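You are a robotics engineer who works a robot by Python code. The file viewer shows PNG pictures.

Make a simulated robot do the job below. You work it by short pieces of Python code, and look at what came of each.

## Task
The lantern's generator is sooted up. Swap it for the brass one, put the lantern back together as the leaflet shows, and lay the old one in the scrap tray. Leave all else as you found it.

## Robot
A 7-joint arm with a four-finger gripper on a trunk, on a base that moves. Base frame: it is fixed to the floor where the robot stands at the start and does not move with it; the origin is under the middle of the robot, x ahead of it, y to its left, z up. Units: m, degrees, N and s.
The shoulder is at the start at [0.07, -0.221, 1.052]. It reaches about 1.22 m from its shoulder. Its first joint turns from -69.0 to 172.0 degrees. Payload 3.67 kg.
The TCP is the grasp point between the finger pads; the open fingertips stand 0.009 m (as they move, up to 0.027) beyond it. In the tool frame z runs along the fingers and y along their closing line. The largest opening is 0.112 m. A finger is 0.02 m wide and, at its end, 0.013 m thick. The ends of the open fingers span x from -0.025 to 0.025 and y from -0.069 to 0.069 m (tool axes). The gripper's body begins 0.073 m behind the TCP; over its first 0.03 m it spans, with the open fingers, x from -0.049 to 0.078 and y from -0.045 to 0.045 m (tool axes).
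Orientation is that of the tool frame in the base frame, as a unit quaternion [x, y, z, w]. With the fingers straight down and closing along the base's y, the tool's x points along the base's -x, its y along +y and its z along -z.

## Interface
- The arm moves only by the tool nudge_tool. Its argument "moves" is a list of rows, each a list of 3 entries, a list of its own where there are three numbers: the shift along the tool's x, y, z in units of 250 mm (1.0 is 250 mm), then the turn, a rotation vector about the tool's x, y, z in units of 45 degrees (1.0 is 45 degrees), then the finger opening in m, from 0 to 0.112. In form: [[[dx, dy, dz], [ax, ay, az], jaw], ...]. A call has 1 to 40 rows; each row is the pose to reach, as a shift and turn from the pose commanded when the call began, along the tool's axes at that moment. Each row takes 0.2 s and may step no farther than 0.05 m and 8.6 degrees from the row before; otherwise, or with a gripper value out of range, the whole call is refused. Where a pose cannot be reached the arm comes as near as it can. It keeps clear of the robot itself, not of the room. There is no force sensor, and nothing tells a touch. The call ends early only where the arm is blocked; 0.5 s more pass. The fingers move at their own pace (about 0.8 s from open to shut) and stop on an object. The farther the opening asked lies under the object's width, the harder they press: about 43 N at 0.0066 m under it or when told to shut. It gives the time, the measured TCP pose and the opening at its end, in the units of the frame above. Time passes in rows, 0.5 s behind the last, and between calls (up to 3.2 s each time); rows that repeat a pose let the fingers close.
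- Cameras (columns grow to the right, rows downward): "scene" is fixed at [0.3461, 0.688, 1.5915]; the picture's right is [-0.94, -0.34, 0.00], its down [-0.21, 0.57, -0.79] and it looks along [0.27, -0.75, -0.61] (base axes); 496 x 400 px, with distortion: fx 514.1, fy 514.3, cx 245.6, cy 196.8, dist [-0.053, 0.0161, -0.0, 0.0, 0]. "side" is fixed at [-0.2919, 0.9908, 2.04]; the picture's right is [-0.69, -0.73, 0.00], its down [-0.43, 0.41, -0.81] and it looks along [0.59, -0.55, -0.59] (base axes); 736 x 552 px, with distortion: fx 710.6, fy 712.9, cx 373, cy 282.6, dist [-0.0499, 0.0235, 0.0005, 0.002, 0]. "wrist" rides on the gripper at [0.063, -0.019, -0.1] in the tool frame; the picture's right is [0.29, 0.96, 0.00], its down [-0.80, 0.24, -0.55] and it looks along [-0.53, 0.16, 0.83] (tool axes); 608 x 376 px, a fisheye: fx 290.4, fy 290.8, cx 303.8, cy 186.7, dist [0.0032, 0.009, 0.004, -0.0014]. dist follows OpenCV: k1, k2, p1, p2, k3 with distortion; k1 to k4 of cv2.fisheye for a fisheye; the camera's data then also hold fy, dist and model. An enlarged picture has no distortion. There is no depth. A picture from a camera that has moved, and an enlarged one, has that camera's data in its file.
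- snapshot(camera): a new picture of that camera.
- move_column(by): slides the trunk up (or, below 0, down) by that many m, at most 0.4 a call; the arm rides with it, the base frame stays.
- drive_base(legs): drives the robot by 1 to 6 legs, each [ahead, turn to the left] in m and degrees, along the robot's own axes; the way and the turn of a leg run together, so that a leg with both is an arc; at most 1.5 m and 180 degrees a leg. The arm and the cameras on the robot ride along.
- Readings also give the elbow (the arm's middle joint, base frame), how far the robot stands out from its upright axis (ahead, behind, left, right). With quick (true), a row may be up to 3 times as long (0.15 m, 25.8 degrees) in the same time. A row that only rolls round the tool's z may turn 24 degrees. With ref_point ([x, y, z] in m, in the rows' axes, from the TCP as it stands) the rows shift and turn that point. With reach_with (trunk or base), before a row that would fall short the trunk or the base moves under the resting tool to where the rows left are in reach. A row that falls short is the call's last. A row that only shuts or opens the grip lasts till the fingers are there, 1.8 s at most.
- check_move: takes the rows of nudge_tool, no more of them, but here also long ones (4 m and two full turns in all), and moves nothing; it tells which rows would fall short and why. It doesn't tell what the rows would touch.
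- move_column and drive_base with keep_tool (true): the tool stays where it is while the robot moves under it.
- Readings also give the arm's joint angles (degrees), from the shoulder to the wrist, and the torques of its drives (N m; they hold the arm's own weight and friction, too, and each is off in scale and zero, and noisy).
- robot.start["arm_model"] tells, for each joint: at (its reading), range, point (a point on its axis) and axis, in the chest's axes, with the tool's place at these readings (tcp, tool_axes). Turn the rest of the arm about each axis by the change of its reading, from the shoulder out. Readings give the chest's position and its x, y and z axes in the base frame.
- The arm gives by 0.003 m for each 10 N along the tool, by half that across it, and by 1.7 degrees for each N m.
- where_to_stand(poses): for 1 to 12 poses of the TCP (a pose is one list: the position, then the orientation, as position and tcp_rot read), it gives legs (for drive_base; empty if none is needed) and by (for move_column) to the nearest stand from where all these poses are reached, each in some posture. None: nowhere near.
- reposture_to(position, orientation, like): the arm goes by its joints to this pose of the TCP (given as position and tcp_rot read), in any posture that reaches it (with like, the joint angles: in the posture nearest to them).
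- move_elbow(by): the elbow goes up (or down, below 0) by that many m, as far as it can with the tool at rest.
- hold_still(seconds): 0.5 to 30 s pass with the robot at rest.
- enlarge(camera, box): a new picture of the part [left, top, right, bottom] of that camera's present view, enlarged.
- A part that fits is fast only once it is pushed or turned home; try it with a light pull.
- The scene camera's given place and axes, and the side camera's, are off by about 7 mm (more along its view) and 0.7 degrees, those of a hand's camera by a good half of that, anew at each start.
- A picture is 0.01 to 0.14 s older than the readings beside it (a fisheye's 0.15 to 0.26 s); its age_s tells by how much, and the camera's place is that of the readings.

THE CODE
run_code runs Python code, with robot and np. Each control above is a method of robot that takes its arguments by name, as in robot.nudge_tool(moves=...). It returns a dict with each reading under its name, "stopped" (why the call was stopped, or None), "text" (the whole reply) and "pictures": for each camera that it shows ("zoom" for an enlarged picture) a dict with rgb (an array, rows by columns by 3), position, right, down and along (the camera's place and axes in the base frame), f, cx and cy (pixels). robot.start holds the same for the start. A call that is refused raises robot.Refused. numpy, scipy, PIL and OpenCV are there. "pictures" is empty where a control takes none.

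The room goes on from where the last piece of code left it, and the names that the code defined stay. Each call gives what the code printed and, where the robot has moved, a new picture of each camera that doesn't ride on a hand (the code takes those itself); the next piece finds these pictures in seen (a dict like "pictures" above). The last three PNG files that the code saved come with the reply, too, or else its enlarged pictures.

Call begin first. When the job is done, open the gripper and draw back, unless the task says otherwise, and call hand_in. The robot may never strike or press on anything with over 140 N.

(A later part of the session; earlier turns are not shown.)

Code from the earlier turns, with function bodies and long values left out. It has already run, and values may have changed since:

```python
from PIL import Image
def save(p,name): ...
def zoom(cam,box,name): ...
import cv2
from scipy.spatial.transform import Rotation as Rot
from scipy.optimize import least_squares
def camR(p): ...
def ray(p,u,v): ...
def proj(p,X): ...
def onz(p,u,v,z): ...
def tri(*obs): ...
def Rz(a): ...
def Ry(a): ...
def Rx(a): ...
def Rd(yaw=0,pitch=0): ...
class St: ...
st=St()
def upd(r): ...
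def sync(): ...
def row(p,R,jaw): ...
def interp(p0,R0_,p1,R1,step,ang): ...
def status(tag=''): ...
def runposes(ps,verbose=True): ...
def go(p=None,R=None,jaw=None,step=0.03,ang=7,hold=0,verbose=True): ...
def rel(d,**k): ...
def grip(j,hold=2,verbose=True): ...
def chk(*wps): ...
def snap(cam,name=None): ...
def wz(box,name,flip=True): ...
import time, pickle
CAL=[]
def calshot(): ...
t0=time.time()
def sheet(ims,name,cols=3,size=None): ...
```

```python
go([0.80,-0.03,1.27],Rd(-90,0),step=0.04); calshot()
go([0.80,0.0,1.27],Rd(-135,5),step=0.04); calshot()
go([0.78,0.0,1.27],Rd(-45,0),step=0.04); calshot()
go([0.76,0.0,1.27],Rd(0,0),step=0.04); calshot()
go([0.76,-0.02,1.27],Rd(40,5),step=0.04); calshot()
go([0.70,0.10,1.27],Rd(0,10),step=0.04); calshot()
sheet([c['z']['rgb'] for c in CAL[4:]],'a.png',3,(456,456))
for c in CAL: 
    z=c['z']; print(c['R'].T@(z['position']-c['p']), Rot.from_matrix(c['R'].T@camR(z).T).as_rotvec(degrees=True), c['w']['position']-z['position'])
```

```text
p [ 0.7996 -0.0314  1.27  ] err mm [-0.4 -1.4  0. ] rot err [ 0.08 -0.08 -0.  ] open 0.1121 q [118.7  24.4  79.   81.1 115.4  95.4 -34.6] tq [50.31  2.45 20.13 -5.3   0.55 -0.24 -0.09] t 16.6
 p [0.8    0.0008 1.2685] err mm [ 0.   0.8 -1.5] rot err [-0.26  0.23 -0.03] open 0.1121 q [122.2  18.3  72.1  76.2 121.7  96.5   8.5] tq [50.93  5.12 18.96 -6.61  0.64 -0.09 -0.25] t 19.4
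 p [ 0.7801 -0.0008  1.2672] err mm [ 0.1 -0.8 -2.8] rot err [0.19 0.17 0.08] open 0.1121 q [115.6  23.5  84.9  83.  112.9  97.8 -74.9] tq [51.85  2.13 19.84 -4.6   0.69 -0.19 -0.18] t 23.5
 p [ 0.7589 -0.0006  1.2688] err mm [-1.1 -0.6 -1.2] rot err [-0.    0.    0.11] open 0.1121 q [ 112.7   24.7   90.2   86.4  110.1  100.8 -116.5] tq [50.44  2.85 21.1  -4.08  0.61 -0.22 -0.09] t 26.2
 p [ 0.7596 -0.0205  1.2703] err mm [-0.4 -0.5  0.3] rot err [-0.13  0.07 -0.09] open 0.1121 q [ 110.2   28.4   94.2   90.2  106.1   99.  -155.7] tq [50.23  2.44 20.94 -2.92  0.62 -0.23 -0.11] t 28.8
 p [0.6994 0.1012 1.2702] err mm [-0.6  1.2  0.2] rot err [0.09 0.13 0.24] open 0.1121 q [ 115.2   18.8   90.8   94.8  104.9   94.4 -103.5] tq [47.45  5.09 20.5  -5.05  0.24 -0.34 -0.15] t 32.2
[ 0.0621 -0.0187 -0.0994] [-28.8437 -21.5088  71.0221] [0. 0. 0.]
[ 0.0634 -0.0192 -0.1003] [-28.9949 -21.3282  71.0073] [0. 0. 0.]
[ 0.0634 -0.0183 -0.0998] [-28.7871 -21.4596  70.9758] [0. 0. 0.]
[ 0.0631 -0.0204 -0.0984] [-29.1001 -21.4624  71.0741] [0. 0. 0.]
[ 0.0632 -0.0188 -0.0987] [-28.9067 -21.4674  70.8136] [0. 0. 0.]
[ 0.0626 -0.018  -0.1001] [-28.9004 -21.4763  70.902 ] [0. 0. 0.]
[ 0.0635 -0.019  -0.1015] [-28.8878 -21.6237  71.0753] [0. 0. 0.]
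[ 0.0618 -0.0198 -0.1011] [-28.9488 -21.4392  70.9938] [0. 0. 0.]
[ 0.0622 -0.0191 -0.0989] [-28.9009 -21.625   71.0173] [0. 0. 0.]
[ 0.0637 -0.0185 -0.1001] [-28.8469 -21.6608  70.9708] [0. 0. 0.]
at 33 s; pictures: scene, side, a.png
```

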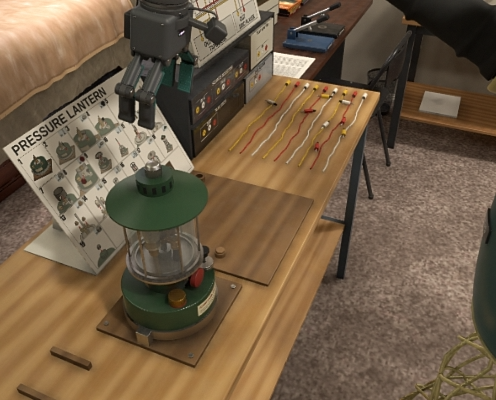

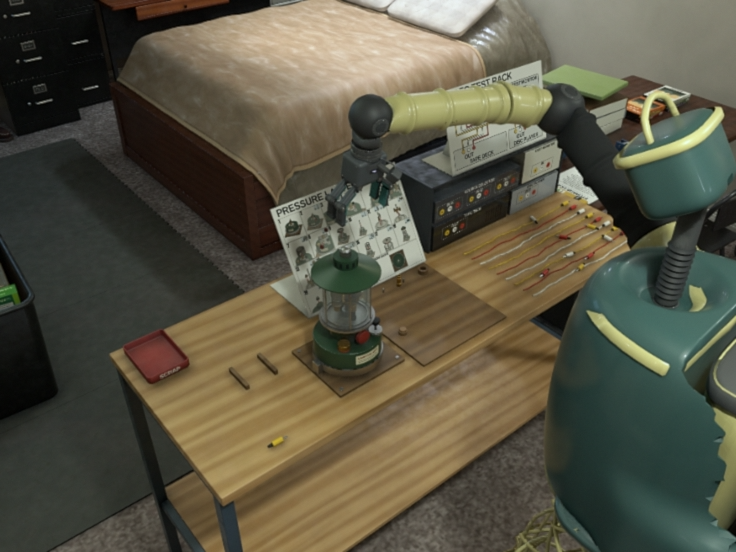

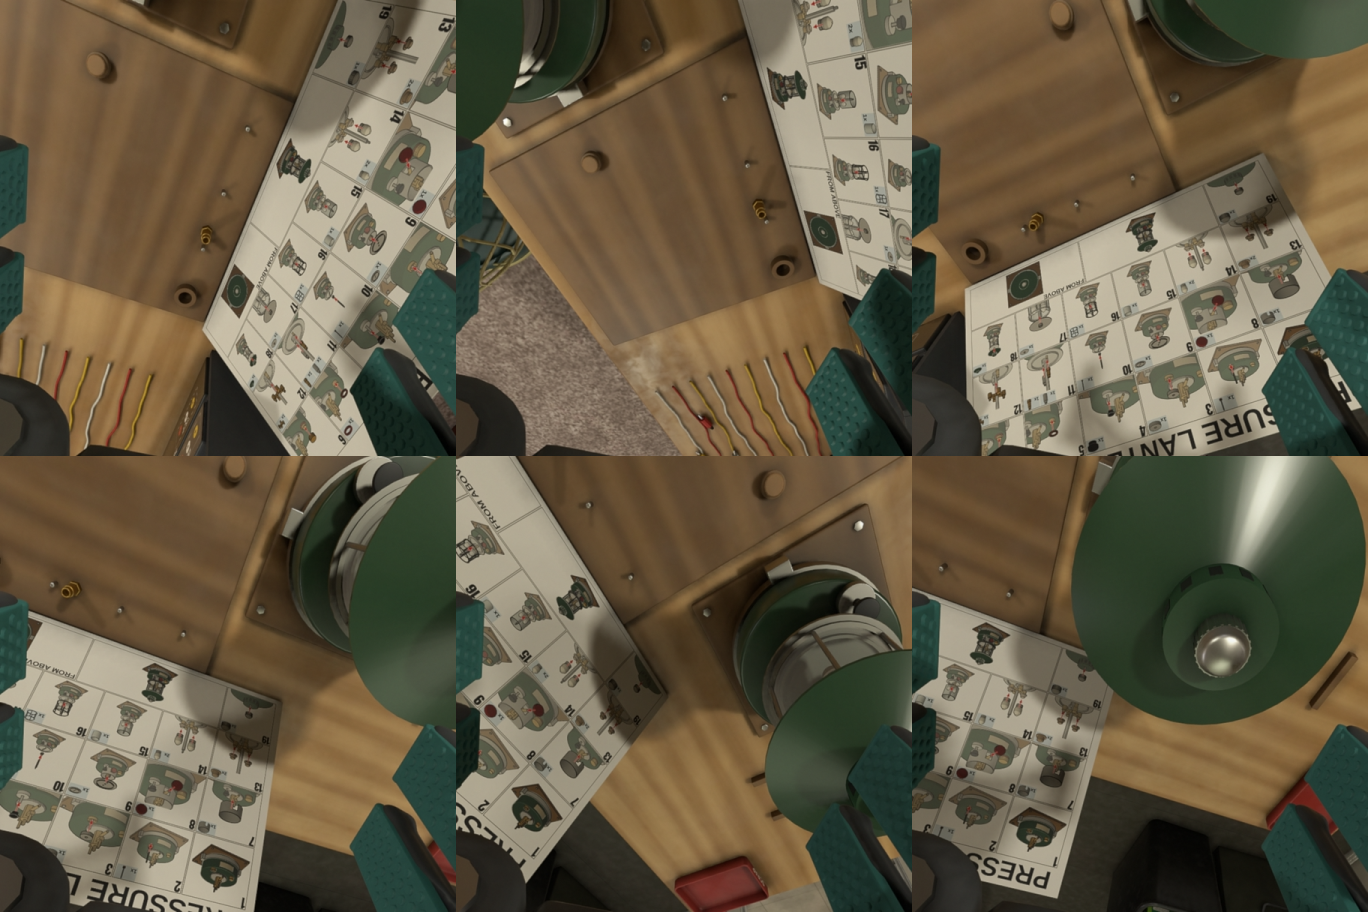

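```python
sift=cv2.SIFT_create(4000)
def gray(p): return cv2.cvtColor(np.asarray(p['rgb']),cv2.COLOR_RGB2GRAY)
F=[sift.detectAndCompute(gray(c['z']),None) for c in CAL]
bf=cv2.BFMatcher()
def match(a,b):
    m=bf.knnMatch(a[1],b[1],k=2); m=[x for x,y in m if x.distance<0.75*y.distance]
    return np.array([a[0][x.queryIdx].pt for x in m]),np.array([b[0][x.trainIdx].pt for x in m])
pts=[]
for i,j in [(0,2),(1,6),(2,7),(0,7),(1,4)]:
    a,b=match(F[i],F[j]); H,inl=cv2.findHomography(a,b,cv2.RANSAC,2.0); inl=inl[:,0]>0
    print(i,j,len(a),inl.sum())
    if inl.sum()>30: pts+= [tri((CAL[i]['z'],*u),(CAL[j]['z'],*v))[0] for u,v in zip(a[inl],b[inl])]
pts=np.array(pts); c0=pts.mean(0); U,S_,Vt=np.linalg.svd(pts-c0); n0=Vt[2]*np.sign(Vt[2][2]); print(c0,n0,S_/np.sqrt(len(pts)))
e1=np.cross([0,0,1],n0); e1/=np.linalg.norm(e1); e2=np.cross(e1,n0); print(e1,e2)
LS=0.0005; LW,LH=900,760
def Lgrid():
    u,v=np.meshgrid(np.arange(LW),np.arange(LH)); return c0+((u-LW/2)*LS)[...,None]*e1+((v-LH/2)*LS)[...,None]*e2
def pin(p,X):
    c=(X-np.array(p['position']))@camR(p).T
    return np.stack([p['f']*c[...,0]/c[...,2]+p['cx'],p['f']*c[...,1]/c[...,2]+p['cy']],-1)
def rect(p):
    m=pin(p,Lgrid()).astype('float32'); return cv2.remap(np.asarray(p['rgb']),m[...,0],m[...,1],cv2.INTER_CUBIC)
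zsc=robot.enlarge(camera='scene',box=[0,60,200,280])['pictures']['zoom']
zsd=robot.enlarge(camera='side',box=[265,155,435,325])['pictures']['zoom']
RE=[rect(c['z']) for c in CAL]+[rect(zsc),rect(zsd)]
sheet(RE,'a.png',4,(360,304))
```

```text
0 2 427 341
1 6 410 315
2 7 338 237
0 7 382 278
1 4 237 161
[ 0.9444 -0.084   0.9937] [-0.8733  0.0702  0.482 ] [0.0842 0.0709 0.0077]
[-0.0801 -0.9968  0.    ] [-0.4805  0.0386 -0.8761]
at 33 s; pictures: a.png
```

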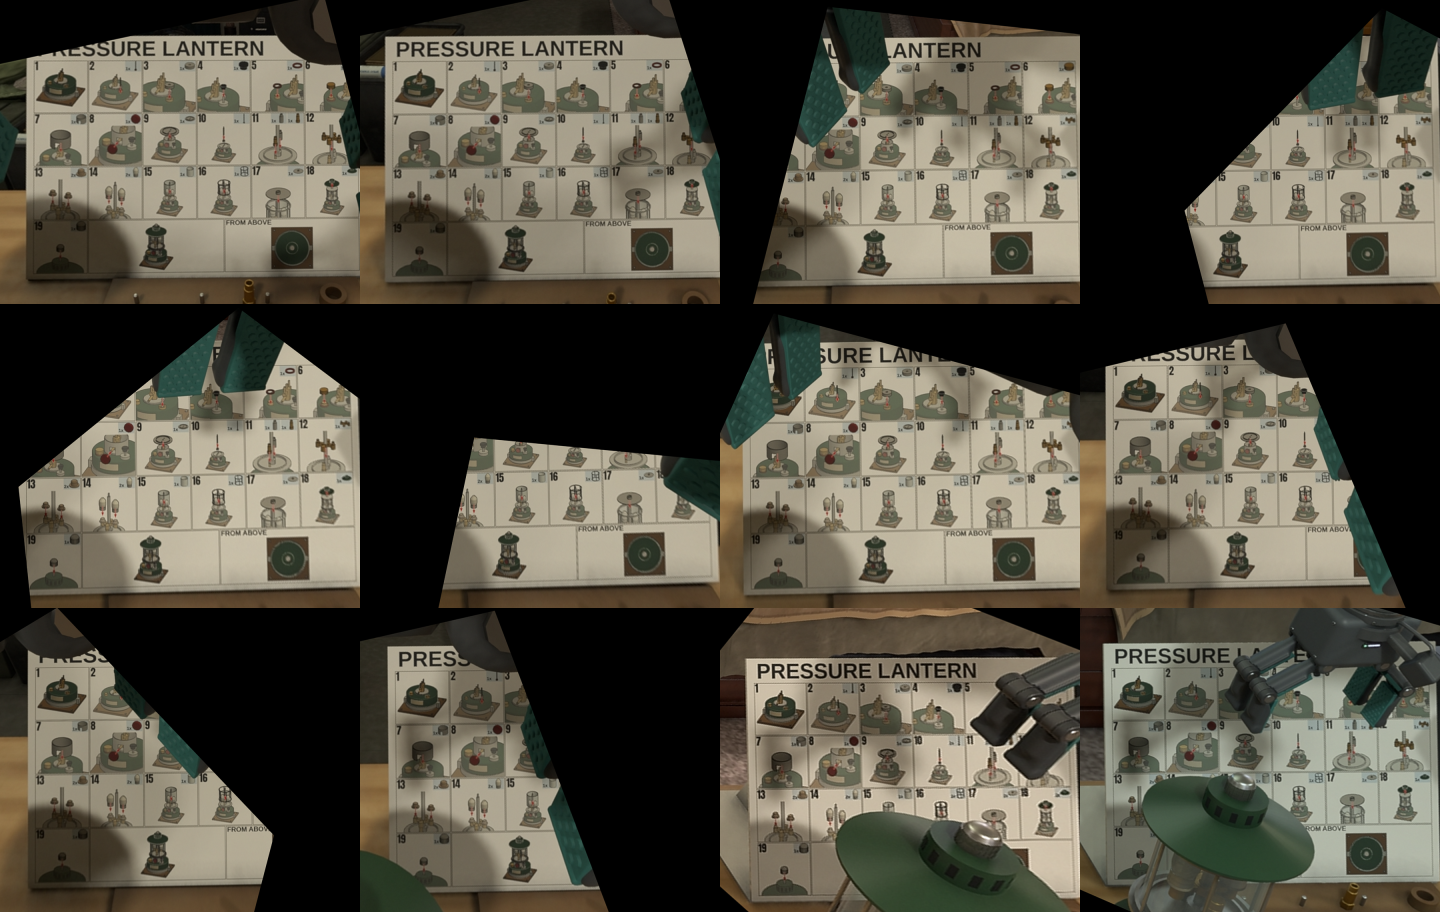

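```python
def hp(g):
    g=np.log(g.astype('float32')+8); return cv2.GaussianBlur(g,(0,0),1.0)-cv2.GaussianBlur(g,(0,0),6)
def g_(im): return cv2.cvtColor(im,cv2.COLOR_RGB2GRAY)
ref=g_(RE[1]); refF=sift.detectAndCompute(ref,None); refH=hp(ref)
mask=np.zeros_like(ref); mask[105:685,80:800]=255
corn=cv2.goodFeaturesToTrack(refH,250,0.03,20,mask=mask,blockSize=9)[:,0].astype(int)
def track(p,Hh=None):
    im=g_(rect(p)); f=sift.detectAndCompute(im,None); a,b=match(refF,f)
    H,inl=cv2.findHomography(a,b,cv2.RANSAC,2.5)
    # resample straight from the original
    u,v=np.meshgrid(np.arange(LW),np.arange(LH)); 
    def back(uv):
        q=cv2.perspectiveTransform(uv.reshape(-1,1,2).astype('float64'),H).reshape(uv.shape)
        X=c0+((q[...,0]-LW/2)*LS)[...,None]*e1+((q[...,1]-LH/2)*LS)[...,None]*e2
        return pin(p,X)
    m=back(np.stack([u,v],-1).astype(float)).astype('float32')
    W=hp(cv2.remap(gray(p),m[...,0],m[...,1],cv2.INTER_CUBIC))
    out={}
    for k,(x,y) in enumerate(corn):
        T=refH[y-14:y+15,x-14:x+15]; I=W[y-18:y+19,x-18:x+19]
        c=cv2.matchTemplate(I,T,cv2.TM_CCOEFF_NORMED); _,mx,_,(i,j)=cv2.minMaxLoc(c)
        if mx<0.85 or not(0<i<8 and 0<j<8): continue
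        dx=0.5*(c[j,i-1]-c[j,i+1])/(c[j,i-1]-2*c[j,i]+c[j,i+1]); dy=0.5*(c[j-1,i]-c[j+1,i])/(c[j-1,i]-2*c[j,i]+c[j+1,i])
        out[k]=back(np.array([[x+i-4+dx,y+j-4+dy]]))[0]
    return out
views=[c['z'] for c in CAL]
OB=[track(p) for p in views]; print([len(o) for o in OB])
# BA: plane pose (6), 2D points, per-view camera pose, hand-eye
NV=len(views); NP=len(corn)
xy0=(corn-np.array([LW/2,LH/2]))*LS
Rp0=np.array([e1,e2,np.cross(e1,e2)]).T
def unpack(x):
    he=x[:6]; pl=x[6:12]; dv=x[12:12+6*NV].reshape(NV,6); xy=xy0+x[12+6*NV:].reshape(NP,2); return he,pl,dv,xy
def corr(p,he,dv=np.zeros(6)):
    Rc=camR(p).T; U,_,V=np.linalg.svd(Rc); Rc=U@V
    Rn=Rot.from_rotvec(dv[3:]).as_matrix()@Rc@Rot.from_rotvec(he[3:]).as_matrix(); pn=np.array(p['position'])+Rc@he[:3]+dv[:3]
    q=dict(p); q['position']=pn; q['right'],q['down'],q['along']=Rn.T; return q
def res(x,split=False):
    he,pl,dv,xy=unpack(x); Rp=Rot.from_rotvec(pl[3:]).as_matrix()@Rp0
    X=c0+pl[:3]+xy@Rp[:,:2].T; r=[]
    for p,o,d in zip(views,OB,dv):
        ks=list(o); r.append((pin(corr(p,he,d),X[ks])-np.array([o[k] for k in ks])).ravel()/0.2)
    if split: return r,X
    return np.concatenate(r+[(dv/np.array([7e-4]*3+[0.0015]*3)).ravel(),he/np.array([.004]*3+[.007]*3),(xy-xy0).ravel()/0.01])
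t0=time.time()
sol=least_squares(res,np.zeros(12+6*NV+2*NP),loss='soft_l1',f_scale=2,x_scale=1e-3,max_nfev=30)
he,pl,dv,xy=unpack(sol.x); r,XL=res(sol.x,True)
print(time.time()-t0,[round(float(np.sqrt(np.mean(a**2)))*0.2,2) for a in r])
print('he',he[:3]*1000,np.degrees(he[3:])); print(np.c_[dv[:,:3]*1000,np.degrees(dv[:,3:])])
cov=np.linalg.inv(sol.jac.T@sol.jac); s=np.sqrt(np.diag(cov)); print(s[:3]*1000,np.degrees(s[3:6]))
```

```text
[230, 242, 168, 80, 154, 69, 200, 154, 103, 109]
36.88275218009949 [0.03, 0.03, 0.05, 0.03, 0.05, 0.06, 0.05, 0.03, 0.08, 0.03]
he [ 1.8818  7.4232 -0.132 ] [ 0.0306  0.3214 -0.1286]
[[-0.5528  0.0999 -0.2811 -0.032   0.0122 -0.005 ]
 [ 0.2573 -0.5184 -0.7825 -0.0234 -0.0094 -0.0341]
 [ 0.2446 -0.6059 -0.1034  0.0107 -0.0432  0.0462]
 [ 0.5095  0.0736  0.0934 -0.075   0.0898  0.0432]
 [-0.2816  0.4884  0.9549 -0.0204 -0.0175 -0.08  ]
 [-0.5298  0.2509  0.4072  0.0106 -0.0148 -0.0389]
 [ 0.6535 -0.5709 -0.2988  0.1308  0.0055  0.0168]
 [-0.1839  0.4778 -0.7032 -0.0839  0.0158  0.0006]
 [-0.3397 -0.3612  0.0432 -0.0033  0.0665  0.0664]
 [ 0.2366  0.6468  0.7574  0.047  -0.0498 -0.0219]]
[0.3985 1.2037 1.5377] [0.0392 0.0932 0.1022]
at 33 s; pictures: none, as the robot has not moved
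```

```python
for key in [('cp','cR'),('p','R')]:
    T=[];A=[]
    for c,d in zip(CAL,dv):
        q=corr(c['z'],he,d); R=c[key[1]]; T.append(R.T@(q['position']-c[key[0]])); A.append(R.T@camR(q).T)
    T=np.array(T); Am=Rot.from_matrix(np.array(A)).mean()
    print(key,T.mean(0)*1000,T.std(0)*1000)
    print(np.c_[np.array([c[key[1]]@t for c,t in zip(CAL,T-T.mean(0))])*1000,np.array([Rot.from_matrix(c[key[1]]@a@Am.as_matrix().T@c[key[1]].T).as_rotvec(degrees=True) for c,a in zip(CAL,A)])])
# repeated readings at rest
for i in range(4):
    r=robot.hold_still(seconds=0.5); w=snap('wrist'); print(r['position'],r['tcp_rot'],w['position'],w['along'],r['joint angles'],r['joint torques'])
upd(r)
```

```text
('cp', 'cR') [  57.3235  -15.6982 -103.566 ] [0.839  0.9092 0.5634]
[[-1.4377 -1.3305  0.2918 -0.0618  0.0447 -0.0059]
 [-0.6105 -0.5849  0.4     0.3442  0.0529  0.0341]
 [ 0.4434 -0.7157  0.1271 -0.138   0.137   0.1573]
 [ 0.4792 -1.2724 -0.5882  0.1085  0.1499  0.018 ]
 [-0.5135 -0.9374  0.1084  0.0462 -0.1387  0.0352]
 [ 0.4821  0.1073 -0.7749 -0.238   0.1909  0.0624]
 [ 0.4669 -0.9454 -0.5586  0.1632  0.1069 -0.0818]
 [-0.2513 -0.1657 -0.1484 -0.1485 -0.0564 -0.1573]
 [-0.4841 -0.3332  0.0273 -0.0711 -0.0365 -0.1459]
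 [-1.1474  2.3254  0.3961  0.0174 -0.1005  0.1017]]
('p', 'R') [  57.5852  -15.4208 -104.0724] [0.494  0.5806 0.8023]
[[ 0.3127  0.357  -0.289  -0.0501  0.0508 -0.0631]
 [-0.4072 -0.7923 -0.5453  0.1102  0.0748  0.0505]
 [ 0.3692  0.181  -0.27    0.0276  0.08    0.0389]
 [-0.9243  0.056  -1.3562 -0.1371 -0.1009  0.0148]
 [-0.0964  0.7954 -0.2165 -0.017   0.012   0.0907]
 [ 0.0332 -0.6197  0.634   0.0373 -0.0073  0.0438]
 [ 0.1906 -0.2048  1.3841  0.0476  0.0012 -0.1041]
 [ 0.941  -0.3665  0.5146 -0.0225  0.0428  0.0125]
 [ 0.2836  0.0572 -0.834   0.0048 -0.029  -0.0046]
 [-0.5769  1.1108  0.8992 -0.0753 -0.1315 -0.0802]]
[0.6995, 0.1014, 1.2689] [-0.002, 0.996, 0.001, 0.086] [0.6197 0.0824 1.3566] [ 0.6664  0.1616 -0.7279] [115.2, 18.9, 90.8, 94.8, 104.8, 94.4, -103.5] [48.64, 4.91, 20.15, -4.78, 0.39, -0.19, -0.17]
[0.6995, 0.1014, 1.2689] [-0.002, 0.996, 0.001, 0.086] [0.6197 0.0824 1.3566] [ 0.6664  0.1616 -0.7279] [115.2, 18.9, 90.8, 94.8, 104.8, 94.4, -103.5] [48.15, 5.5, 20.38, -5.28, 0.36, -0.36, -0.24]
[0.6995, 0.1014, 1.2689] [-0.002, 0.996, 0.001, 0.086] [0.6197 0.0825 1.3566] [ 0.6664  0.1616 -0.7279] [115.2, 18.9, 90.8, 94.8, 104.8, 94.4, -103.5] [48.31, 5.16, 20.12, -4.58, 0.32, -0.33, -0.16]
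[0.6995, 0.1015, 1.2689] [-0.002, 0.996, 0.001, 0.086] [0.6196 0.0825 1.3566] [ 0.6664  0.1616 -0.7279] [115.2, 18.9, 90.8, 94.8, 104.8, 94.4, -103.5] [47.49, 4.86, 20.49, -4.63, 0.34, -0.31, -0.15]
at 35 s; pictures: scene, side
```

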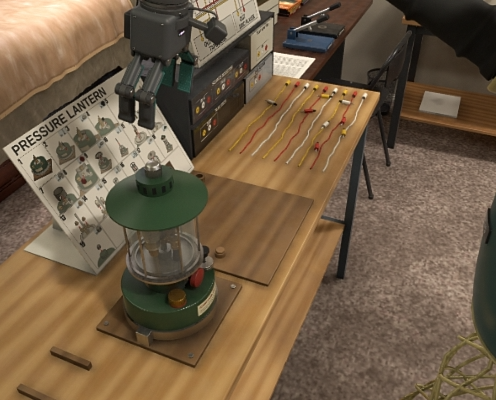

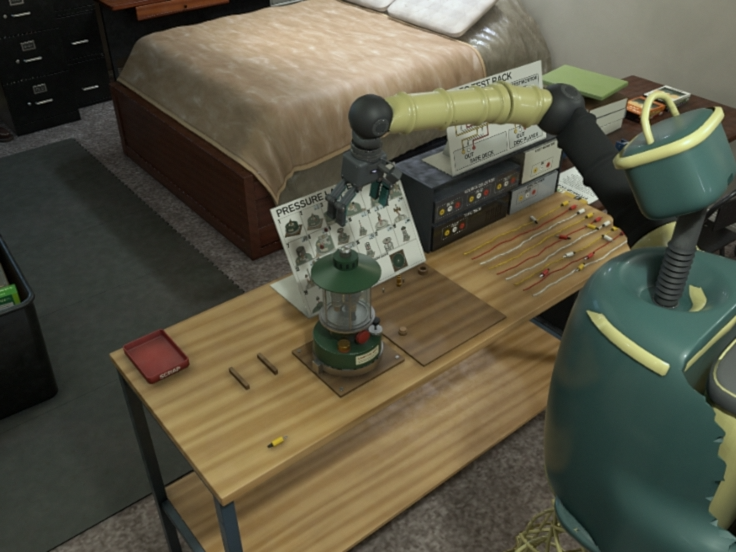

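```python
def orth(M):
    U,_,V=np.linalg.svd(M); return U@V
Tn=np.array([0.063,-0.019,-0.1]); An=Rot.from_matrix(np.array([c['R'].T@camR(c['z']).T for c in CAL])).mean().as_matrix()
print(np.mean([c['R'].T@(c['z']['position']-c['p']) for c in CAL],0),An.T)
def fuse(p,R,cam,cp=None,cR=None):
    Rc=orth(camR(cam).T)@An.T; pc=np.array(cam['position'])-Rc@Tn
    Rs=[R,Rc]; ps=[p,pc]; w=[1,1.3]; wr=[1,1.5]
    if cp is not None and np.linalg.norm(cp-(p+pc)/2)<0.003: Rs.append(cR); ps.append(cp); w.append(0.6); wr.append(0.2)
    return np.average(ps,0,w),Rot.from_matrix(np.array(Rs)).mean(wr).as_matrix()
def mkcam(p,tp,tR,T,A):
    q=dict(p); q['position']=tp+tR@T; q['right'],q['down'],q['along']=(tR@A).T; q['tp']=tp; q['tR']=tR; return q
FU=[fuse(c['p'],c['R'],c['z'],c['cp'],c['cR']) for c in CAL]
def res2(x,split=False):
    he,pl,dv,xy=unpack(x); Rp=Rot.from_rotvec(pl[3:]).as_matrix()@Rp0
    X=c0+pl[:3]+xy@Rp[:,:2].T; r=[]; T=Tn+he[:3]; A=An@Rot.from_rotvec(he[3:]).as_matrix(); cams=[]
    for p,o,d,(tp,tR) in zip(views,OB,dv,FU):
        q=mkcam(p,tp+d[:3],Rot.from_rotvec(d[3:]).as_matrix()@tR,T,A); cams.append(q)
        ks=list(o); r.append((pin(q,X[ks])-np.array([o[k] for k in ks])).ravel()/0.08)
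    if split: return r,X,T,A,cams
    return np.concatenate(r+[(dv/np.array([4e-4]*3+[0.001]*3)).ravel(),he/np.array([.004]*3+[.007]*3),(xy-xy0).ravel()/0.01])
x0=sol.x.copy(); x0[:3]=An@he[:3]
sol2=least_squares(res2,x0,loss='soft_l1',f_scale=2,x_scale=1e-3,max_nfev=25)
r,XL,TH,AH,CAMS=res2(sol2.x,True); he2,pl2,dv2,xy2=unpack(sol2.x)
print([round(float(np.sqrt(np.mean(a**2)))*0.08,2) for a in r]); print(TH*1000,np.degrees(he2[3:])); print(np.c_[dv2[:,:3]*1000,np.degrees(dv2[:,3:])])
cov=np.linalg.inv(sol2.jac.T@sol2.jac); s=np.sqrt(np.diag(cov)); print(s[:3]*1000,np.degrees(s[3:6]))
Rp=Rot.from_rotvec(pl2[3:]).as_matrix()@Rp0; print('leaflet axes',Rp.T, 'row direction',XL[:1])
```

```text
[ 0.0629 -0.019  -0.0998] [[ 0.2885  0.9575  0.0003]
 [-0.7967  0.2402 -0.5547]
 [-0.5311  0.1598  0.8321]]
[0.03, 0.03, 0.05, 0.03, 0.05, 0.06, 0.05, 0.03, 0.08, 0.03]
[  57.3236  -15.4527 -103.3512] [ 0.0336  0.3444 -0.148 ]
[[-0.1278  0.0919 -0.0172 -0.031   0.0122 -0.0231]
 [ 0.0088 -0.2471 -0.5052  0.0587  0.0125  0.005 ]
 [ 0.3711 -0.1289 -0.1241  0.0136  0.0023  0.061 ]
 [ 0.0877  0.073  -0.3957 -0.0799  0.0339  0.029 ]
 [-0.2839  0.4407  0.4061 -0.0097 -0.0159 -0.006 ]
 [-0.2483 -0.05    0.2685  0.0004 -0.0133  0.0023]
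 [ 0.3202 -0.3697  0.1689  0.1037  0.0141 -0.0312]
 [ 0.1027 -0.1137 -0.2014 -0.0768  0.0094 -0.0105]
 [-0.1766 -0.2664 -0.2604 -0.0134  0.0219  0.0276]
 [-0.0284  0.7959  0.8505 -0.0098 -0.078  -0.0471]]
[0.2614 0.2361 1.2179] [0.0262 0.0612 0.0675]
leaflet axes [[-0.0638 -0.9979 -0.0069]
 [-0.4987  0.0379 -0.8659]
 [ 0.8644 -0.0518 -0.5001]] row direction [[ 1.0079 -0.0867  1.1118]]
at 35 s; pictures: none, as the robot has not moved
```

```python
def settle(s=0.5):
    r=robot.hold_still(seconds=s); upd(r)
def toolpose(contact=False):
    w=snap('wrist'); st.w=w
    st.tp,st.tR=fuse(st.p,st.R,w,None if contact else st.cp,st.cR); return st.tp,st.tR
def wfull(name=None):
    q=mkcam(st.w,st.tp,st.tR,TH,AH)
    if name: save(q,name)
    return q
def wzoom(box,name=None):
    z=robot.enlarge(camera='wrist',box=[int(round(b)) for b in box])['pictures']['zoom']; q=mkcam(z,st.tp,st.tR,TH,AH)
    if name: save(q,name)
    return q
def wat(X,half,name=None):
    u,v=proj(wfull(),X); u=np.clip(u,half,608-half); v=np.clip(v,half,376-half)
    return wzoom([u-half,v-half,u+half,v+half],name)
def leafpose(verbose=True):
    z=wzoom([175,10,435,255]); o=track(z); ks=list(o); uv=np.array([o[k] for k in ks])
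    def f(d):
        q=mkcam(z,st.tp+d[:3],Rot.from_rotvec(d[3:]).as_matrix()@st.tR,TH,AH)
        return np.r_[(pin(q,XL[ks])-uv).ravel()/0.08,d[:3]/5e-4,d[3:]/1e-3]
    s=least_squares(f,np.zeros(6),loss='soft_l1',f_scale=2,x_scale=1e-3); d=s.x
    st.tp=st.tp+d[:3]; st.tR=Rot.from_rotvec(d[3:]).as_matrix()@st.tR
    if verbose: print('leaf',len(ks),'corr',d[:3]*1000,np.degrees(d[3:]),'rms',np.sqrt(np.mean(s.fun**2))*0.08)
def look(leaf=False,contact=False):
    settle(); toolpose(contact)
    if leaf:
        try: leafpose()
        except Exception as e: print('leaf failed',repr(e)[:80])
    return wfull()
V={}
look(True); V['top']=wat([0.69,0.14,1.13],80,'a.png')
go([0.50,0.12,1.27],Rd(0,30),step=0.04)
go([0.48,0.12,1.13],Rd(0,45),step=0.04)
look(True); wfull('b.png'); V['front']=wat([0.69,0.14,1.04],85,'c.png')
```

```text
leaf 109 corr [-0.0453  0.7704  0.8461] [-0.0098 -0.0782 -0.0478] rms 0.03280965790742887
 p [0.5001 0.1208 1.2708] err mm [0.1 0.8 0.8] rot err [-0.08  0.09 -0.14] open 0.1121 q [125.3  18.1  93.6 123.9  97.2  91.7 -74. ] tq [36.66  6.65 17.93 -7.84 -0.11  0.08 -0.18] t 37.5
 p [0.4789 0.1205 1.1298] err mm [-1.1  0.5 -0.2] rot err [ 0.26  0.33 -0.02] open 0.1121 q [121.9  10.7  80.8 137.3  72.9  91.4 -52.5] tq [35.96  8.41 16.33 -4.97 -0.36  0.4  -0.16] t 39.4
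leaf 109 corr [0.233  0.5798 0.5527] [-0.0131  0.0097  0.0601] rms 0.058094412616766615
at 40 s; pictures: scene, side, a.png, b.png, c.png
```

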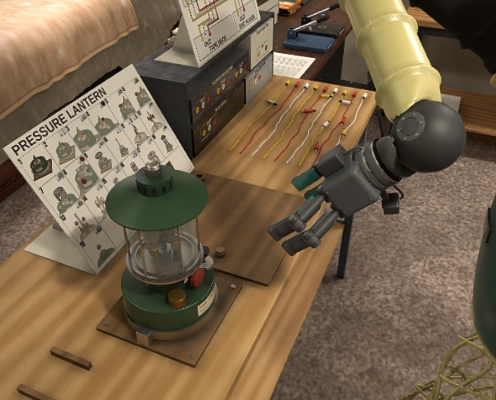

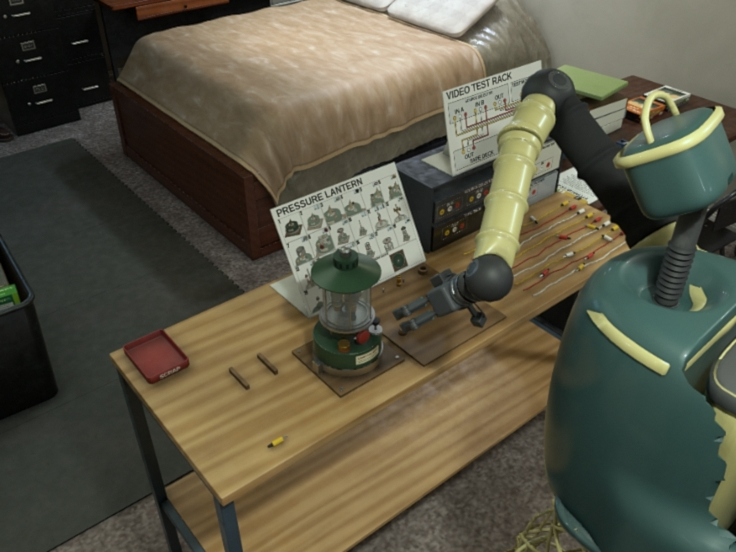

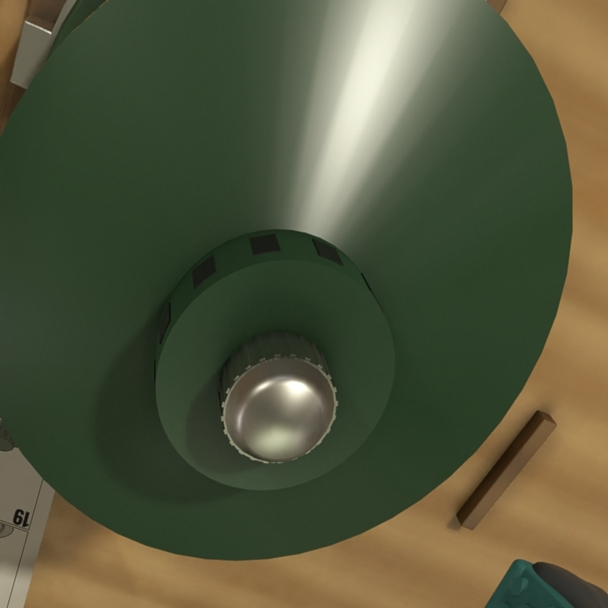

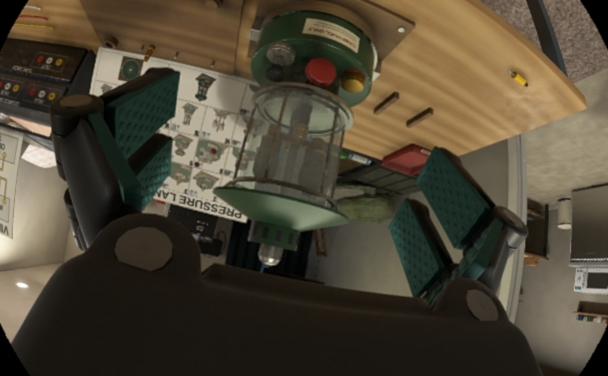

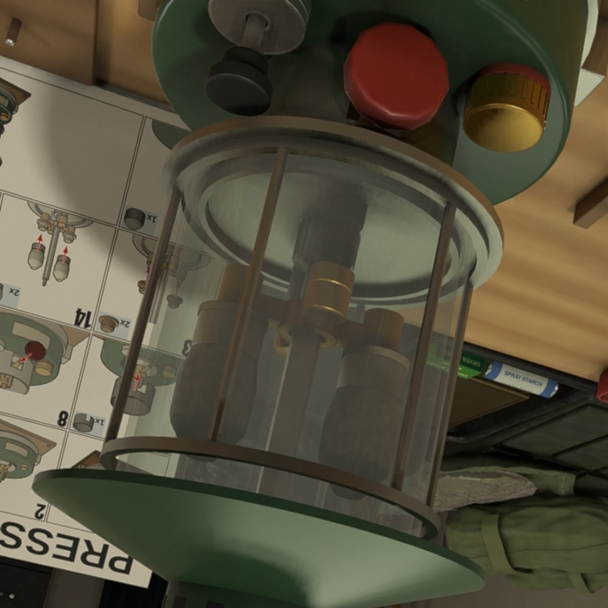

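```python
V['front_top']=wat([0.69,0.14,1.14],60,'a.png'); V['front_all']=wzoom([150,0,450,300]); V['front_full']=wfull()
V['front_board']=wzoom([230,0,430,130],'b.png')
print(V['front_top']['position'])
```

```text
[0.3665 0.1052 1.1636]
at 40 s; pictures: a.png, b.png
```

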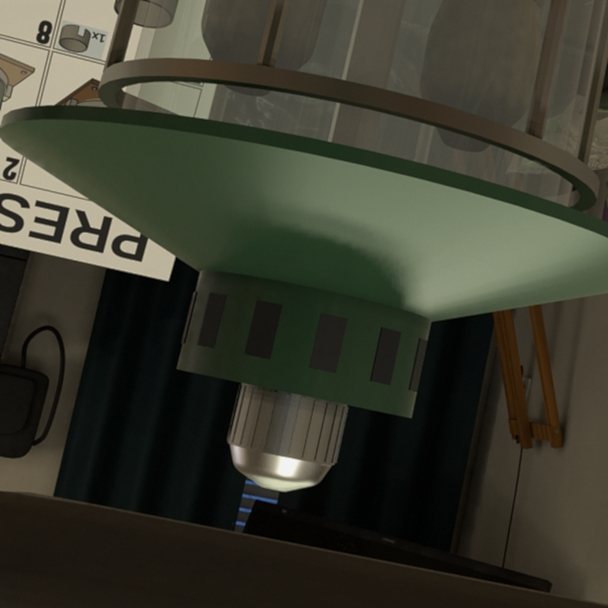

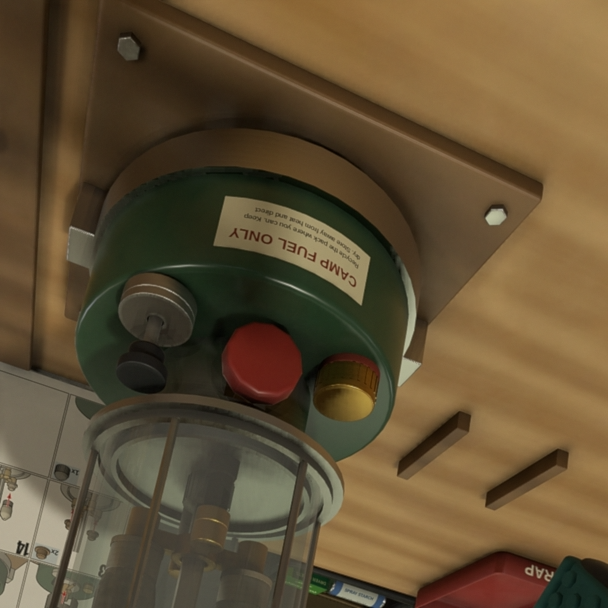

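```python
print(tri((V['top'],280,410),(V['front_top'],282,452)))
from PIL import ImageDraw
def ortho(p,C,a,b,wa,wb,res,grid=0.01,lab=None):
    # plane through C spanned by a (right) and b (up); wa,wb = (min,max)
    C=np.array(C,float);a=np.array(a,float);b=np.array(b,float)
    W=int((wa[1]-wa[0])/res);H=int((wb[1]-wb[0])/res)
    u,v=np.meshgrid(wa[0]+np.arange(W)*res,wb[1]-np.arange(H)*res)
    X=C+u[...,None]*a+v[...,None]*b
    m=(pin(p,X) if 'dist' not in p else proj(p,X.reshape(-1,3)).reshape(H,W,2)).astype('float32')
    im=cv2.remap(np.asarray(p['rgb']),m[...,0],m[...,1],cv2.INTER_CUBIC)
    if grid:
        I=Image.fromarray(im); d=ImageDraw.Draw(I,'RGBA')
        for g in np.arange(np.ceil(wa[0]/grid),wa[1]/grid):
            x=(g*grid-wa[0])/res; d.line([x,0,x,H],fill=(0,255,255,60)); d.text((x+1,1),'%g'%round(g*grid*1000),fill=(255,255,0))
        for g in np.arange(np.ceil(wb[0]/grid),wb[1]/grid):
            y=(wb[1]-g*grid)/res; d.line([0,y,W,y],fill=(0,255,255,60)); d.text((1,y-10),'%g'%round(g*grid*1000),fill=(255,255,0))
        im=np.array(I)
    return im
def vview(p,xy,wa,wz,res=0.0003,grid=0.01):
    d=np.array([xy[0]-p['position'][0],xy[1]-p['position'][1],0]); d/=np.linalg.norm(d); a=np.cross(d,[0,0,1])
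    return ortho(p,[xy[0],xy[1],0],a,[0,0,1],wa,wz,res,grid)
def hview(p,z,wx,wy,res=0.0003,grid=0.01):
    # picture: up = +x, right = -y (labels on top are -y)
    return ortho(p,[0,0,z],[0,-1,0],[1,0,0],(-wy[1],-wy[0]),wx,res,grid)
def sv(im,name): Image.fromarray(np.asarray(im)).save(name)
AX=tri((V['top'],280,410),(V['front_top'],282,452))[0][:2]
sv(vview(V['front_top'],AX,(-0.08,0.08),(1.07,1.19),0.00017),'a.png')
sv(vview(V['front'],AX,(-0.09,0.09),(0.94,1.13),0.0002),'b.png')
```

```text
(array([0.6977, 0.1412, 1.1776]), [0.0, 0.0])
at 40 s; pictures: a.png, b.png
```

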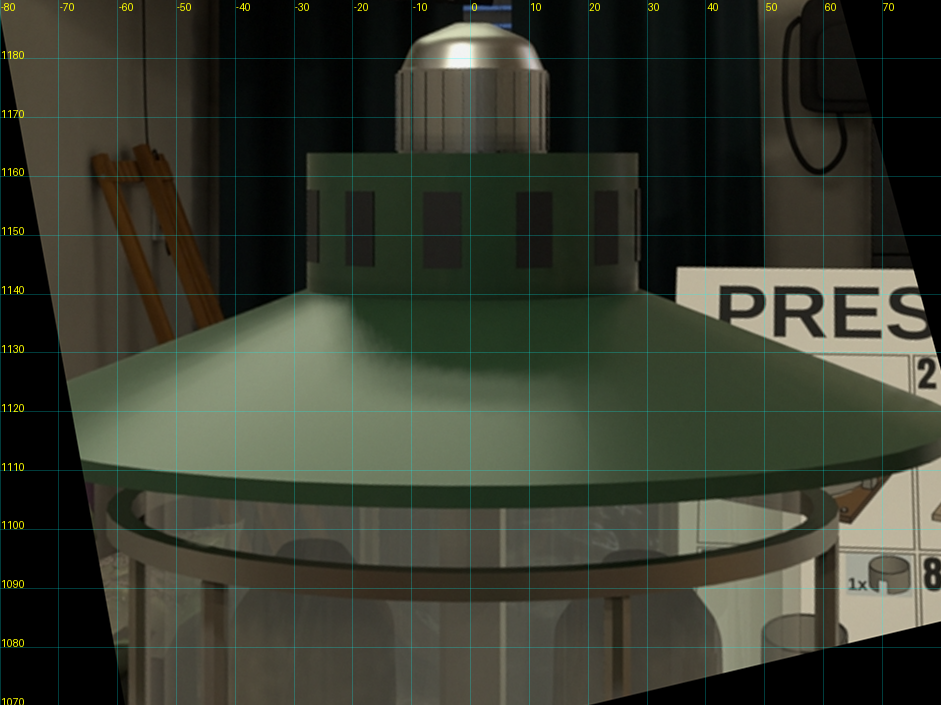

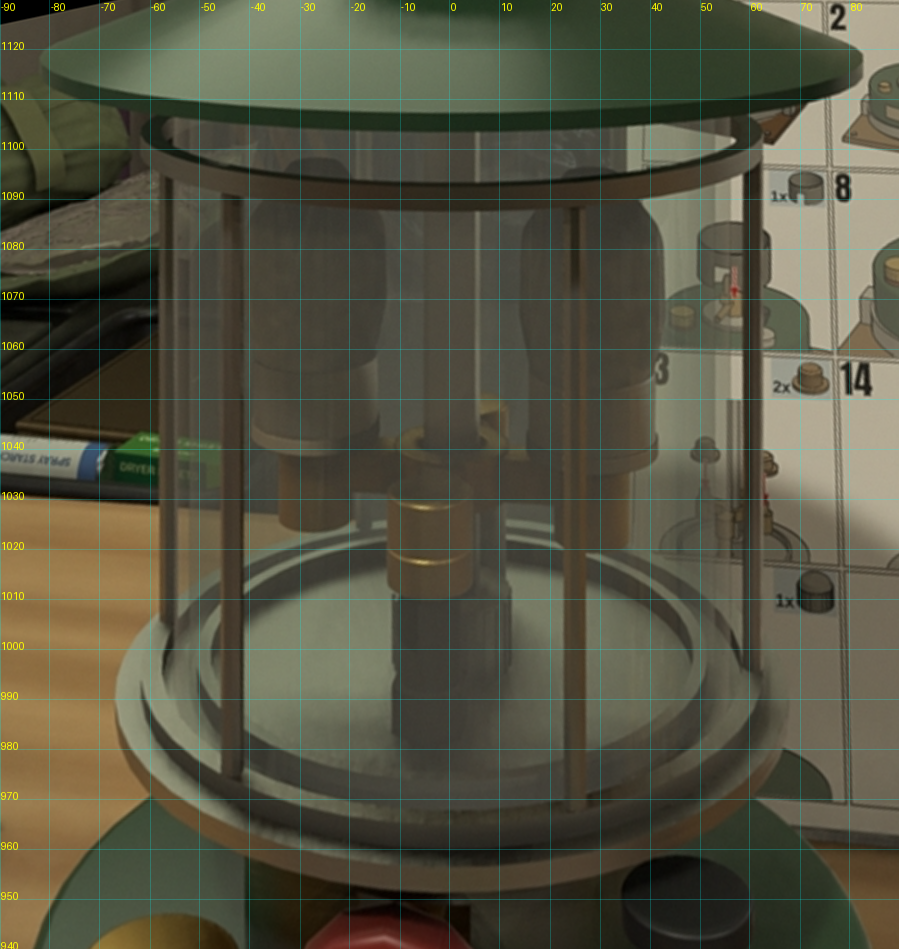

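```python
go([0.48,0.2,1.25],Rd(0,30),step=0.04)
chk(([0.6,0.42,1.2],Rd(0,20)),([0.72,0.42,1.15],Rd(30,10)))
go([0.6,0.42,1.2],Rd(0,20),step=0.04)
look(); wfull('a.png'); V['left1']=wzoom([150,0,450,260],'b.png'); V['left1f']=wfull()
```

```text
p [0.4802 0.2008 1.25  ] err mm [0.2 0.8 0. ] rot err [0.24 0.2  0.42] open 0.1121 q [124.3   8.3  93.6 119.2  95.9  91.3 -69. ] tq [36.22 10.34 17.9  -7.34 -0.11 -0.07 -0.09] t 41.3
every row is in reach
 p [0.5998 0.4193 1.1996] err mm [-0.2 -0.7 -0.4] rot err [0.09 0.08 0.13] open 0.1121 q [115.3 -13.9  88.9  80.2  95.6  88.4 -86.2] tq [43.48 14.53 20.36 -5.76  0.03 -0.21 -0.16] t 43.3
at 44 s; pictures: scene, side, a.png, b.png
```

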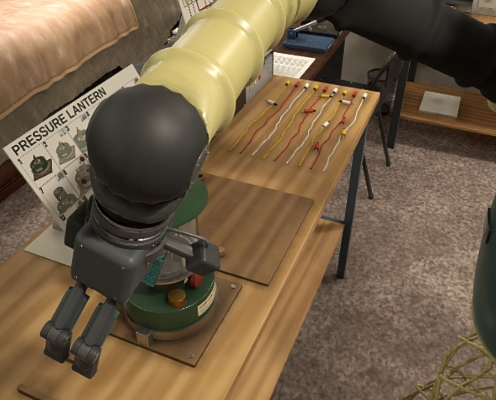

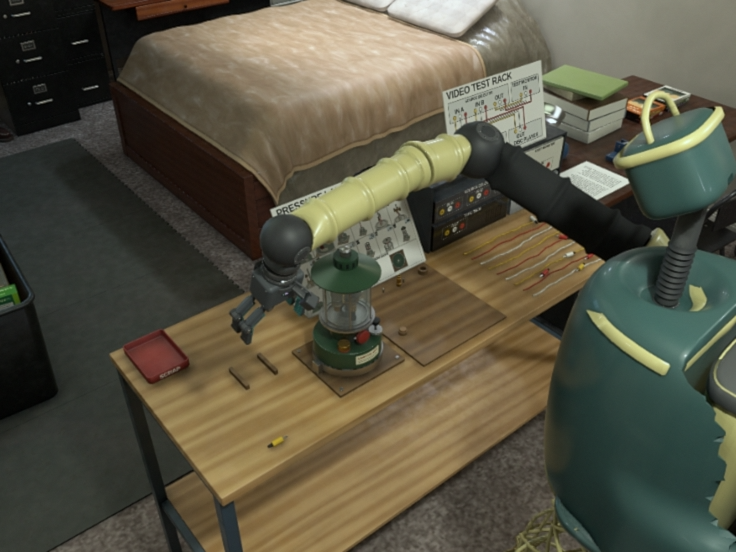

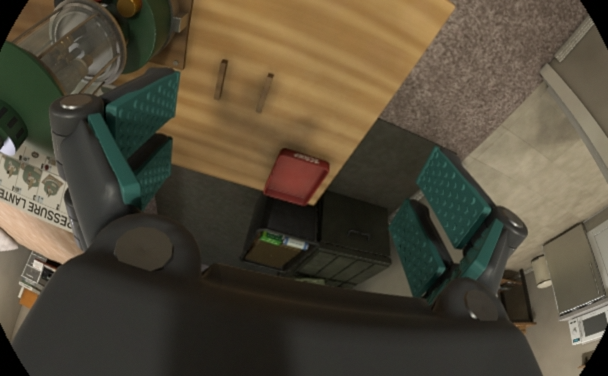

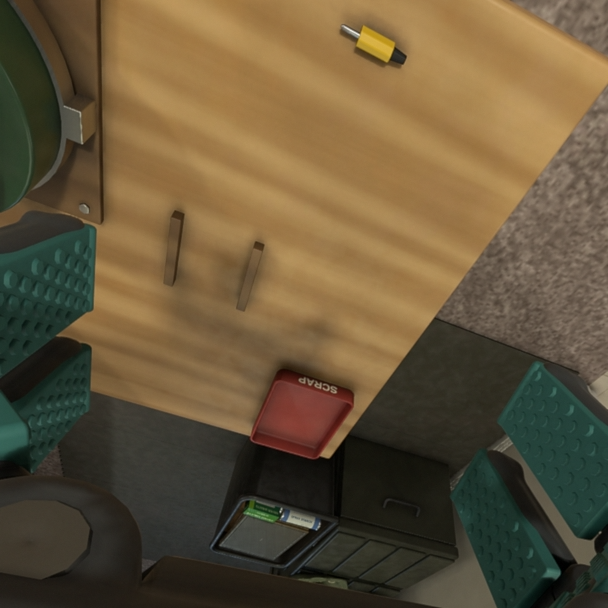

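```python
C=CAMS
P={}
def T_(n,*o):
    X,e=tri(*o); P[n]=X; print(n,X,e)
T_('screwBR',(C[0],513,240),(C[1],468,198),(C[2],512,26))
T_('pin1',(C[0],391,262),(C[2],425,157),(C[3],418,11))
T_('pin2',(C[0],306,230),(C[2],337,193),(C[3],370,127))
T_('pin3',(C[0],213,195),(C[2],258,227),(C[3],331,221))
T_('gen',(C[0],236,222),(C[2],276,226),(C[3],339,204))
T_('ring',(C[0],113,157),(C[2],187,256),(C[3],302,295))
T_('peg',(C[0],526,66),(C[4],96*608/456,64*608/456),(C[5],(591-456)*608/456,162*608/456))
T_('bar1near',(V['front_board'],464,431),(V['left1'],177,219))
T_('bar2near',(V['front_board'],562,468),(V['left1'],258,249))
T_('bar1far',(V['front_board'],402,476),(V['left1'],168,284))
T_('bar2far',(V['front_board'],490,508),(V['left1'],241,310))
T_('leafBR',(C[0],52,167),(C[2],171,908-608),(C[3],931-608,954-608))
T_('leafBL',(C[0],511,329),(C[1],1083-608,301))
sheet([hview(C[5],0.885,(0.48,0.92),(-0.28,0.12),0.0006,0.02),hview(C[0],0.885,(0.48,0.92),(-0.28,0.12),0.0006,0.02)],'a.png',2)
sv(hview(V['left1f'],0.88,(0.45,1.15),(0.15,0.75),0.0008,0.05),'b.png')
```

```text
screwBR [0.7789 0.0497 0.8725] [0.0004, 0.0003, 0.0002]
pin1 [ 0.8292 -0.0286  0.8797] [0.0009, 0.0008, 0.0006]
pin2 [ 0.8247 -0.1019  0.8795] [0.0005, 0.0005, 0.0005]
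pin3 [ 0.8203 -0.1765  0.8796] [0.0007, 0.0011, 0.001]
gen [ 0.8191 -0.1547  0.9001] [0.0004, 0.0006, 0.0007]
ring [ 0.817  -0.2512  0.8771] [0.0001, 0.0001, 0.0001]
peg [ 0.6661 -0.0169  0.8806] [0.0004, 0.0013, 0.0011]
bar1near [0.7689 0.3077 0.8749] [0.0004, 0.0004]
bar2near [0.7729 0.3864 0.8756] [0.0002, 0.0002]
bar1far [0.8478 0.3013 0.8732] [0.0005, 0.0005]
bar2far [0.854  0.3822 0.8735] [0.0004, 0.0004]
leafBR [ 0.8547 -0.3038  0.8651] [0.0004, 0.0011, 0.0014]
leafBL [0.882  0.1176 0.8571] [0.0003, 0.0003]
at 44 s; pictures: a.png, b.png
```

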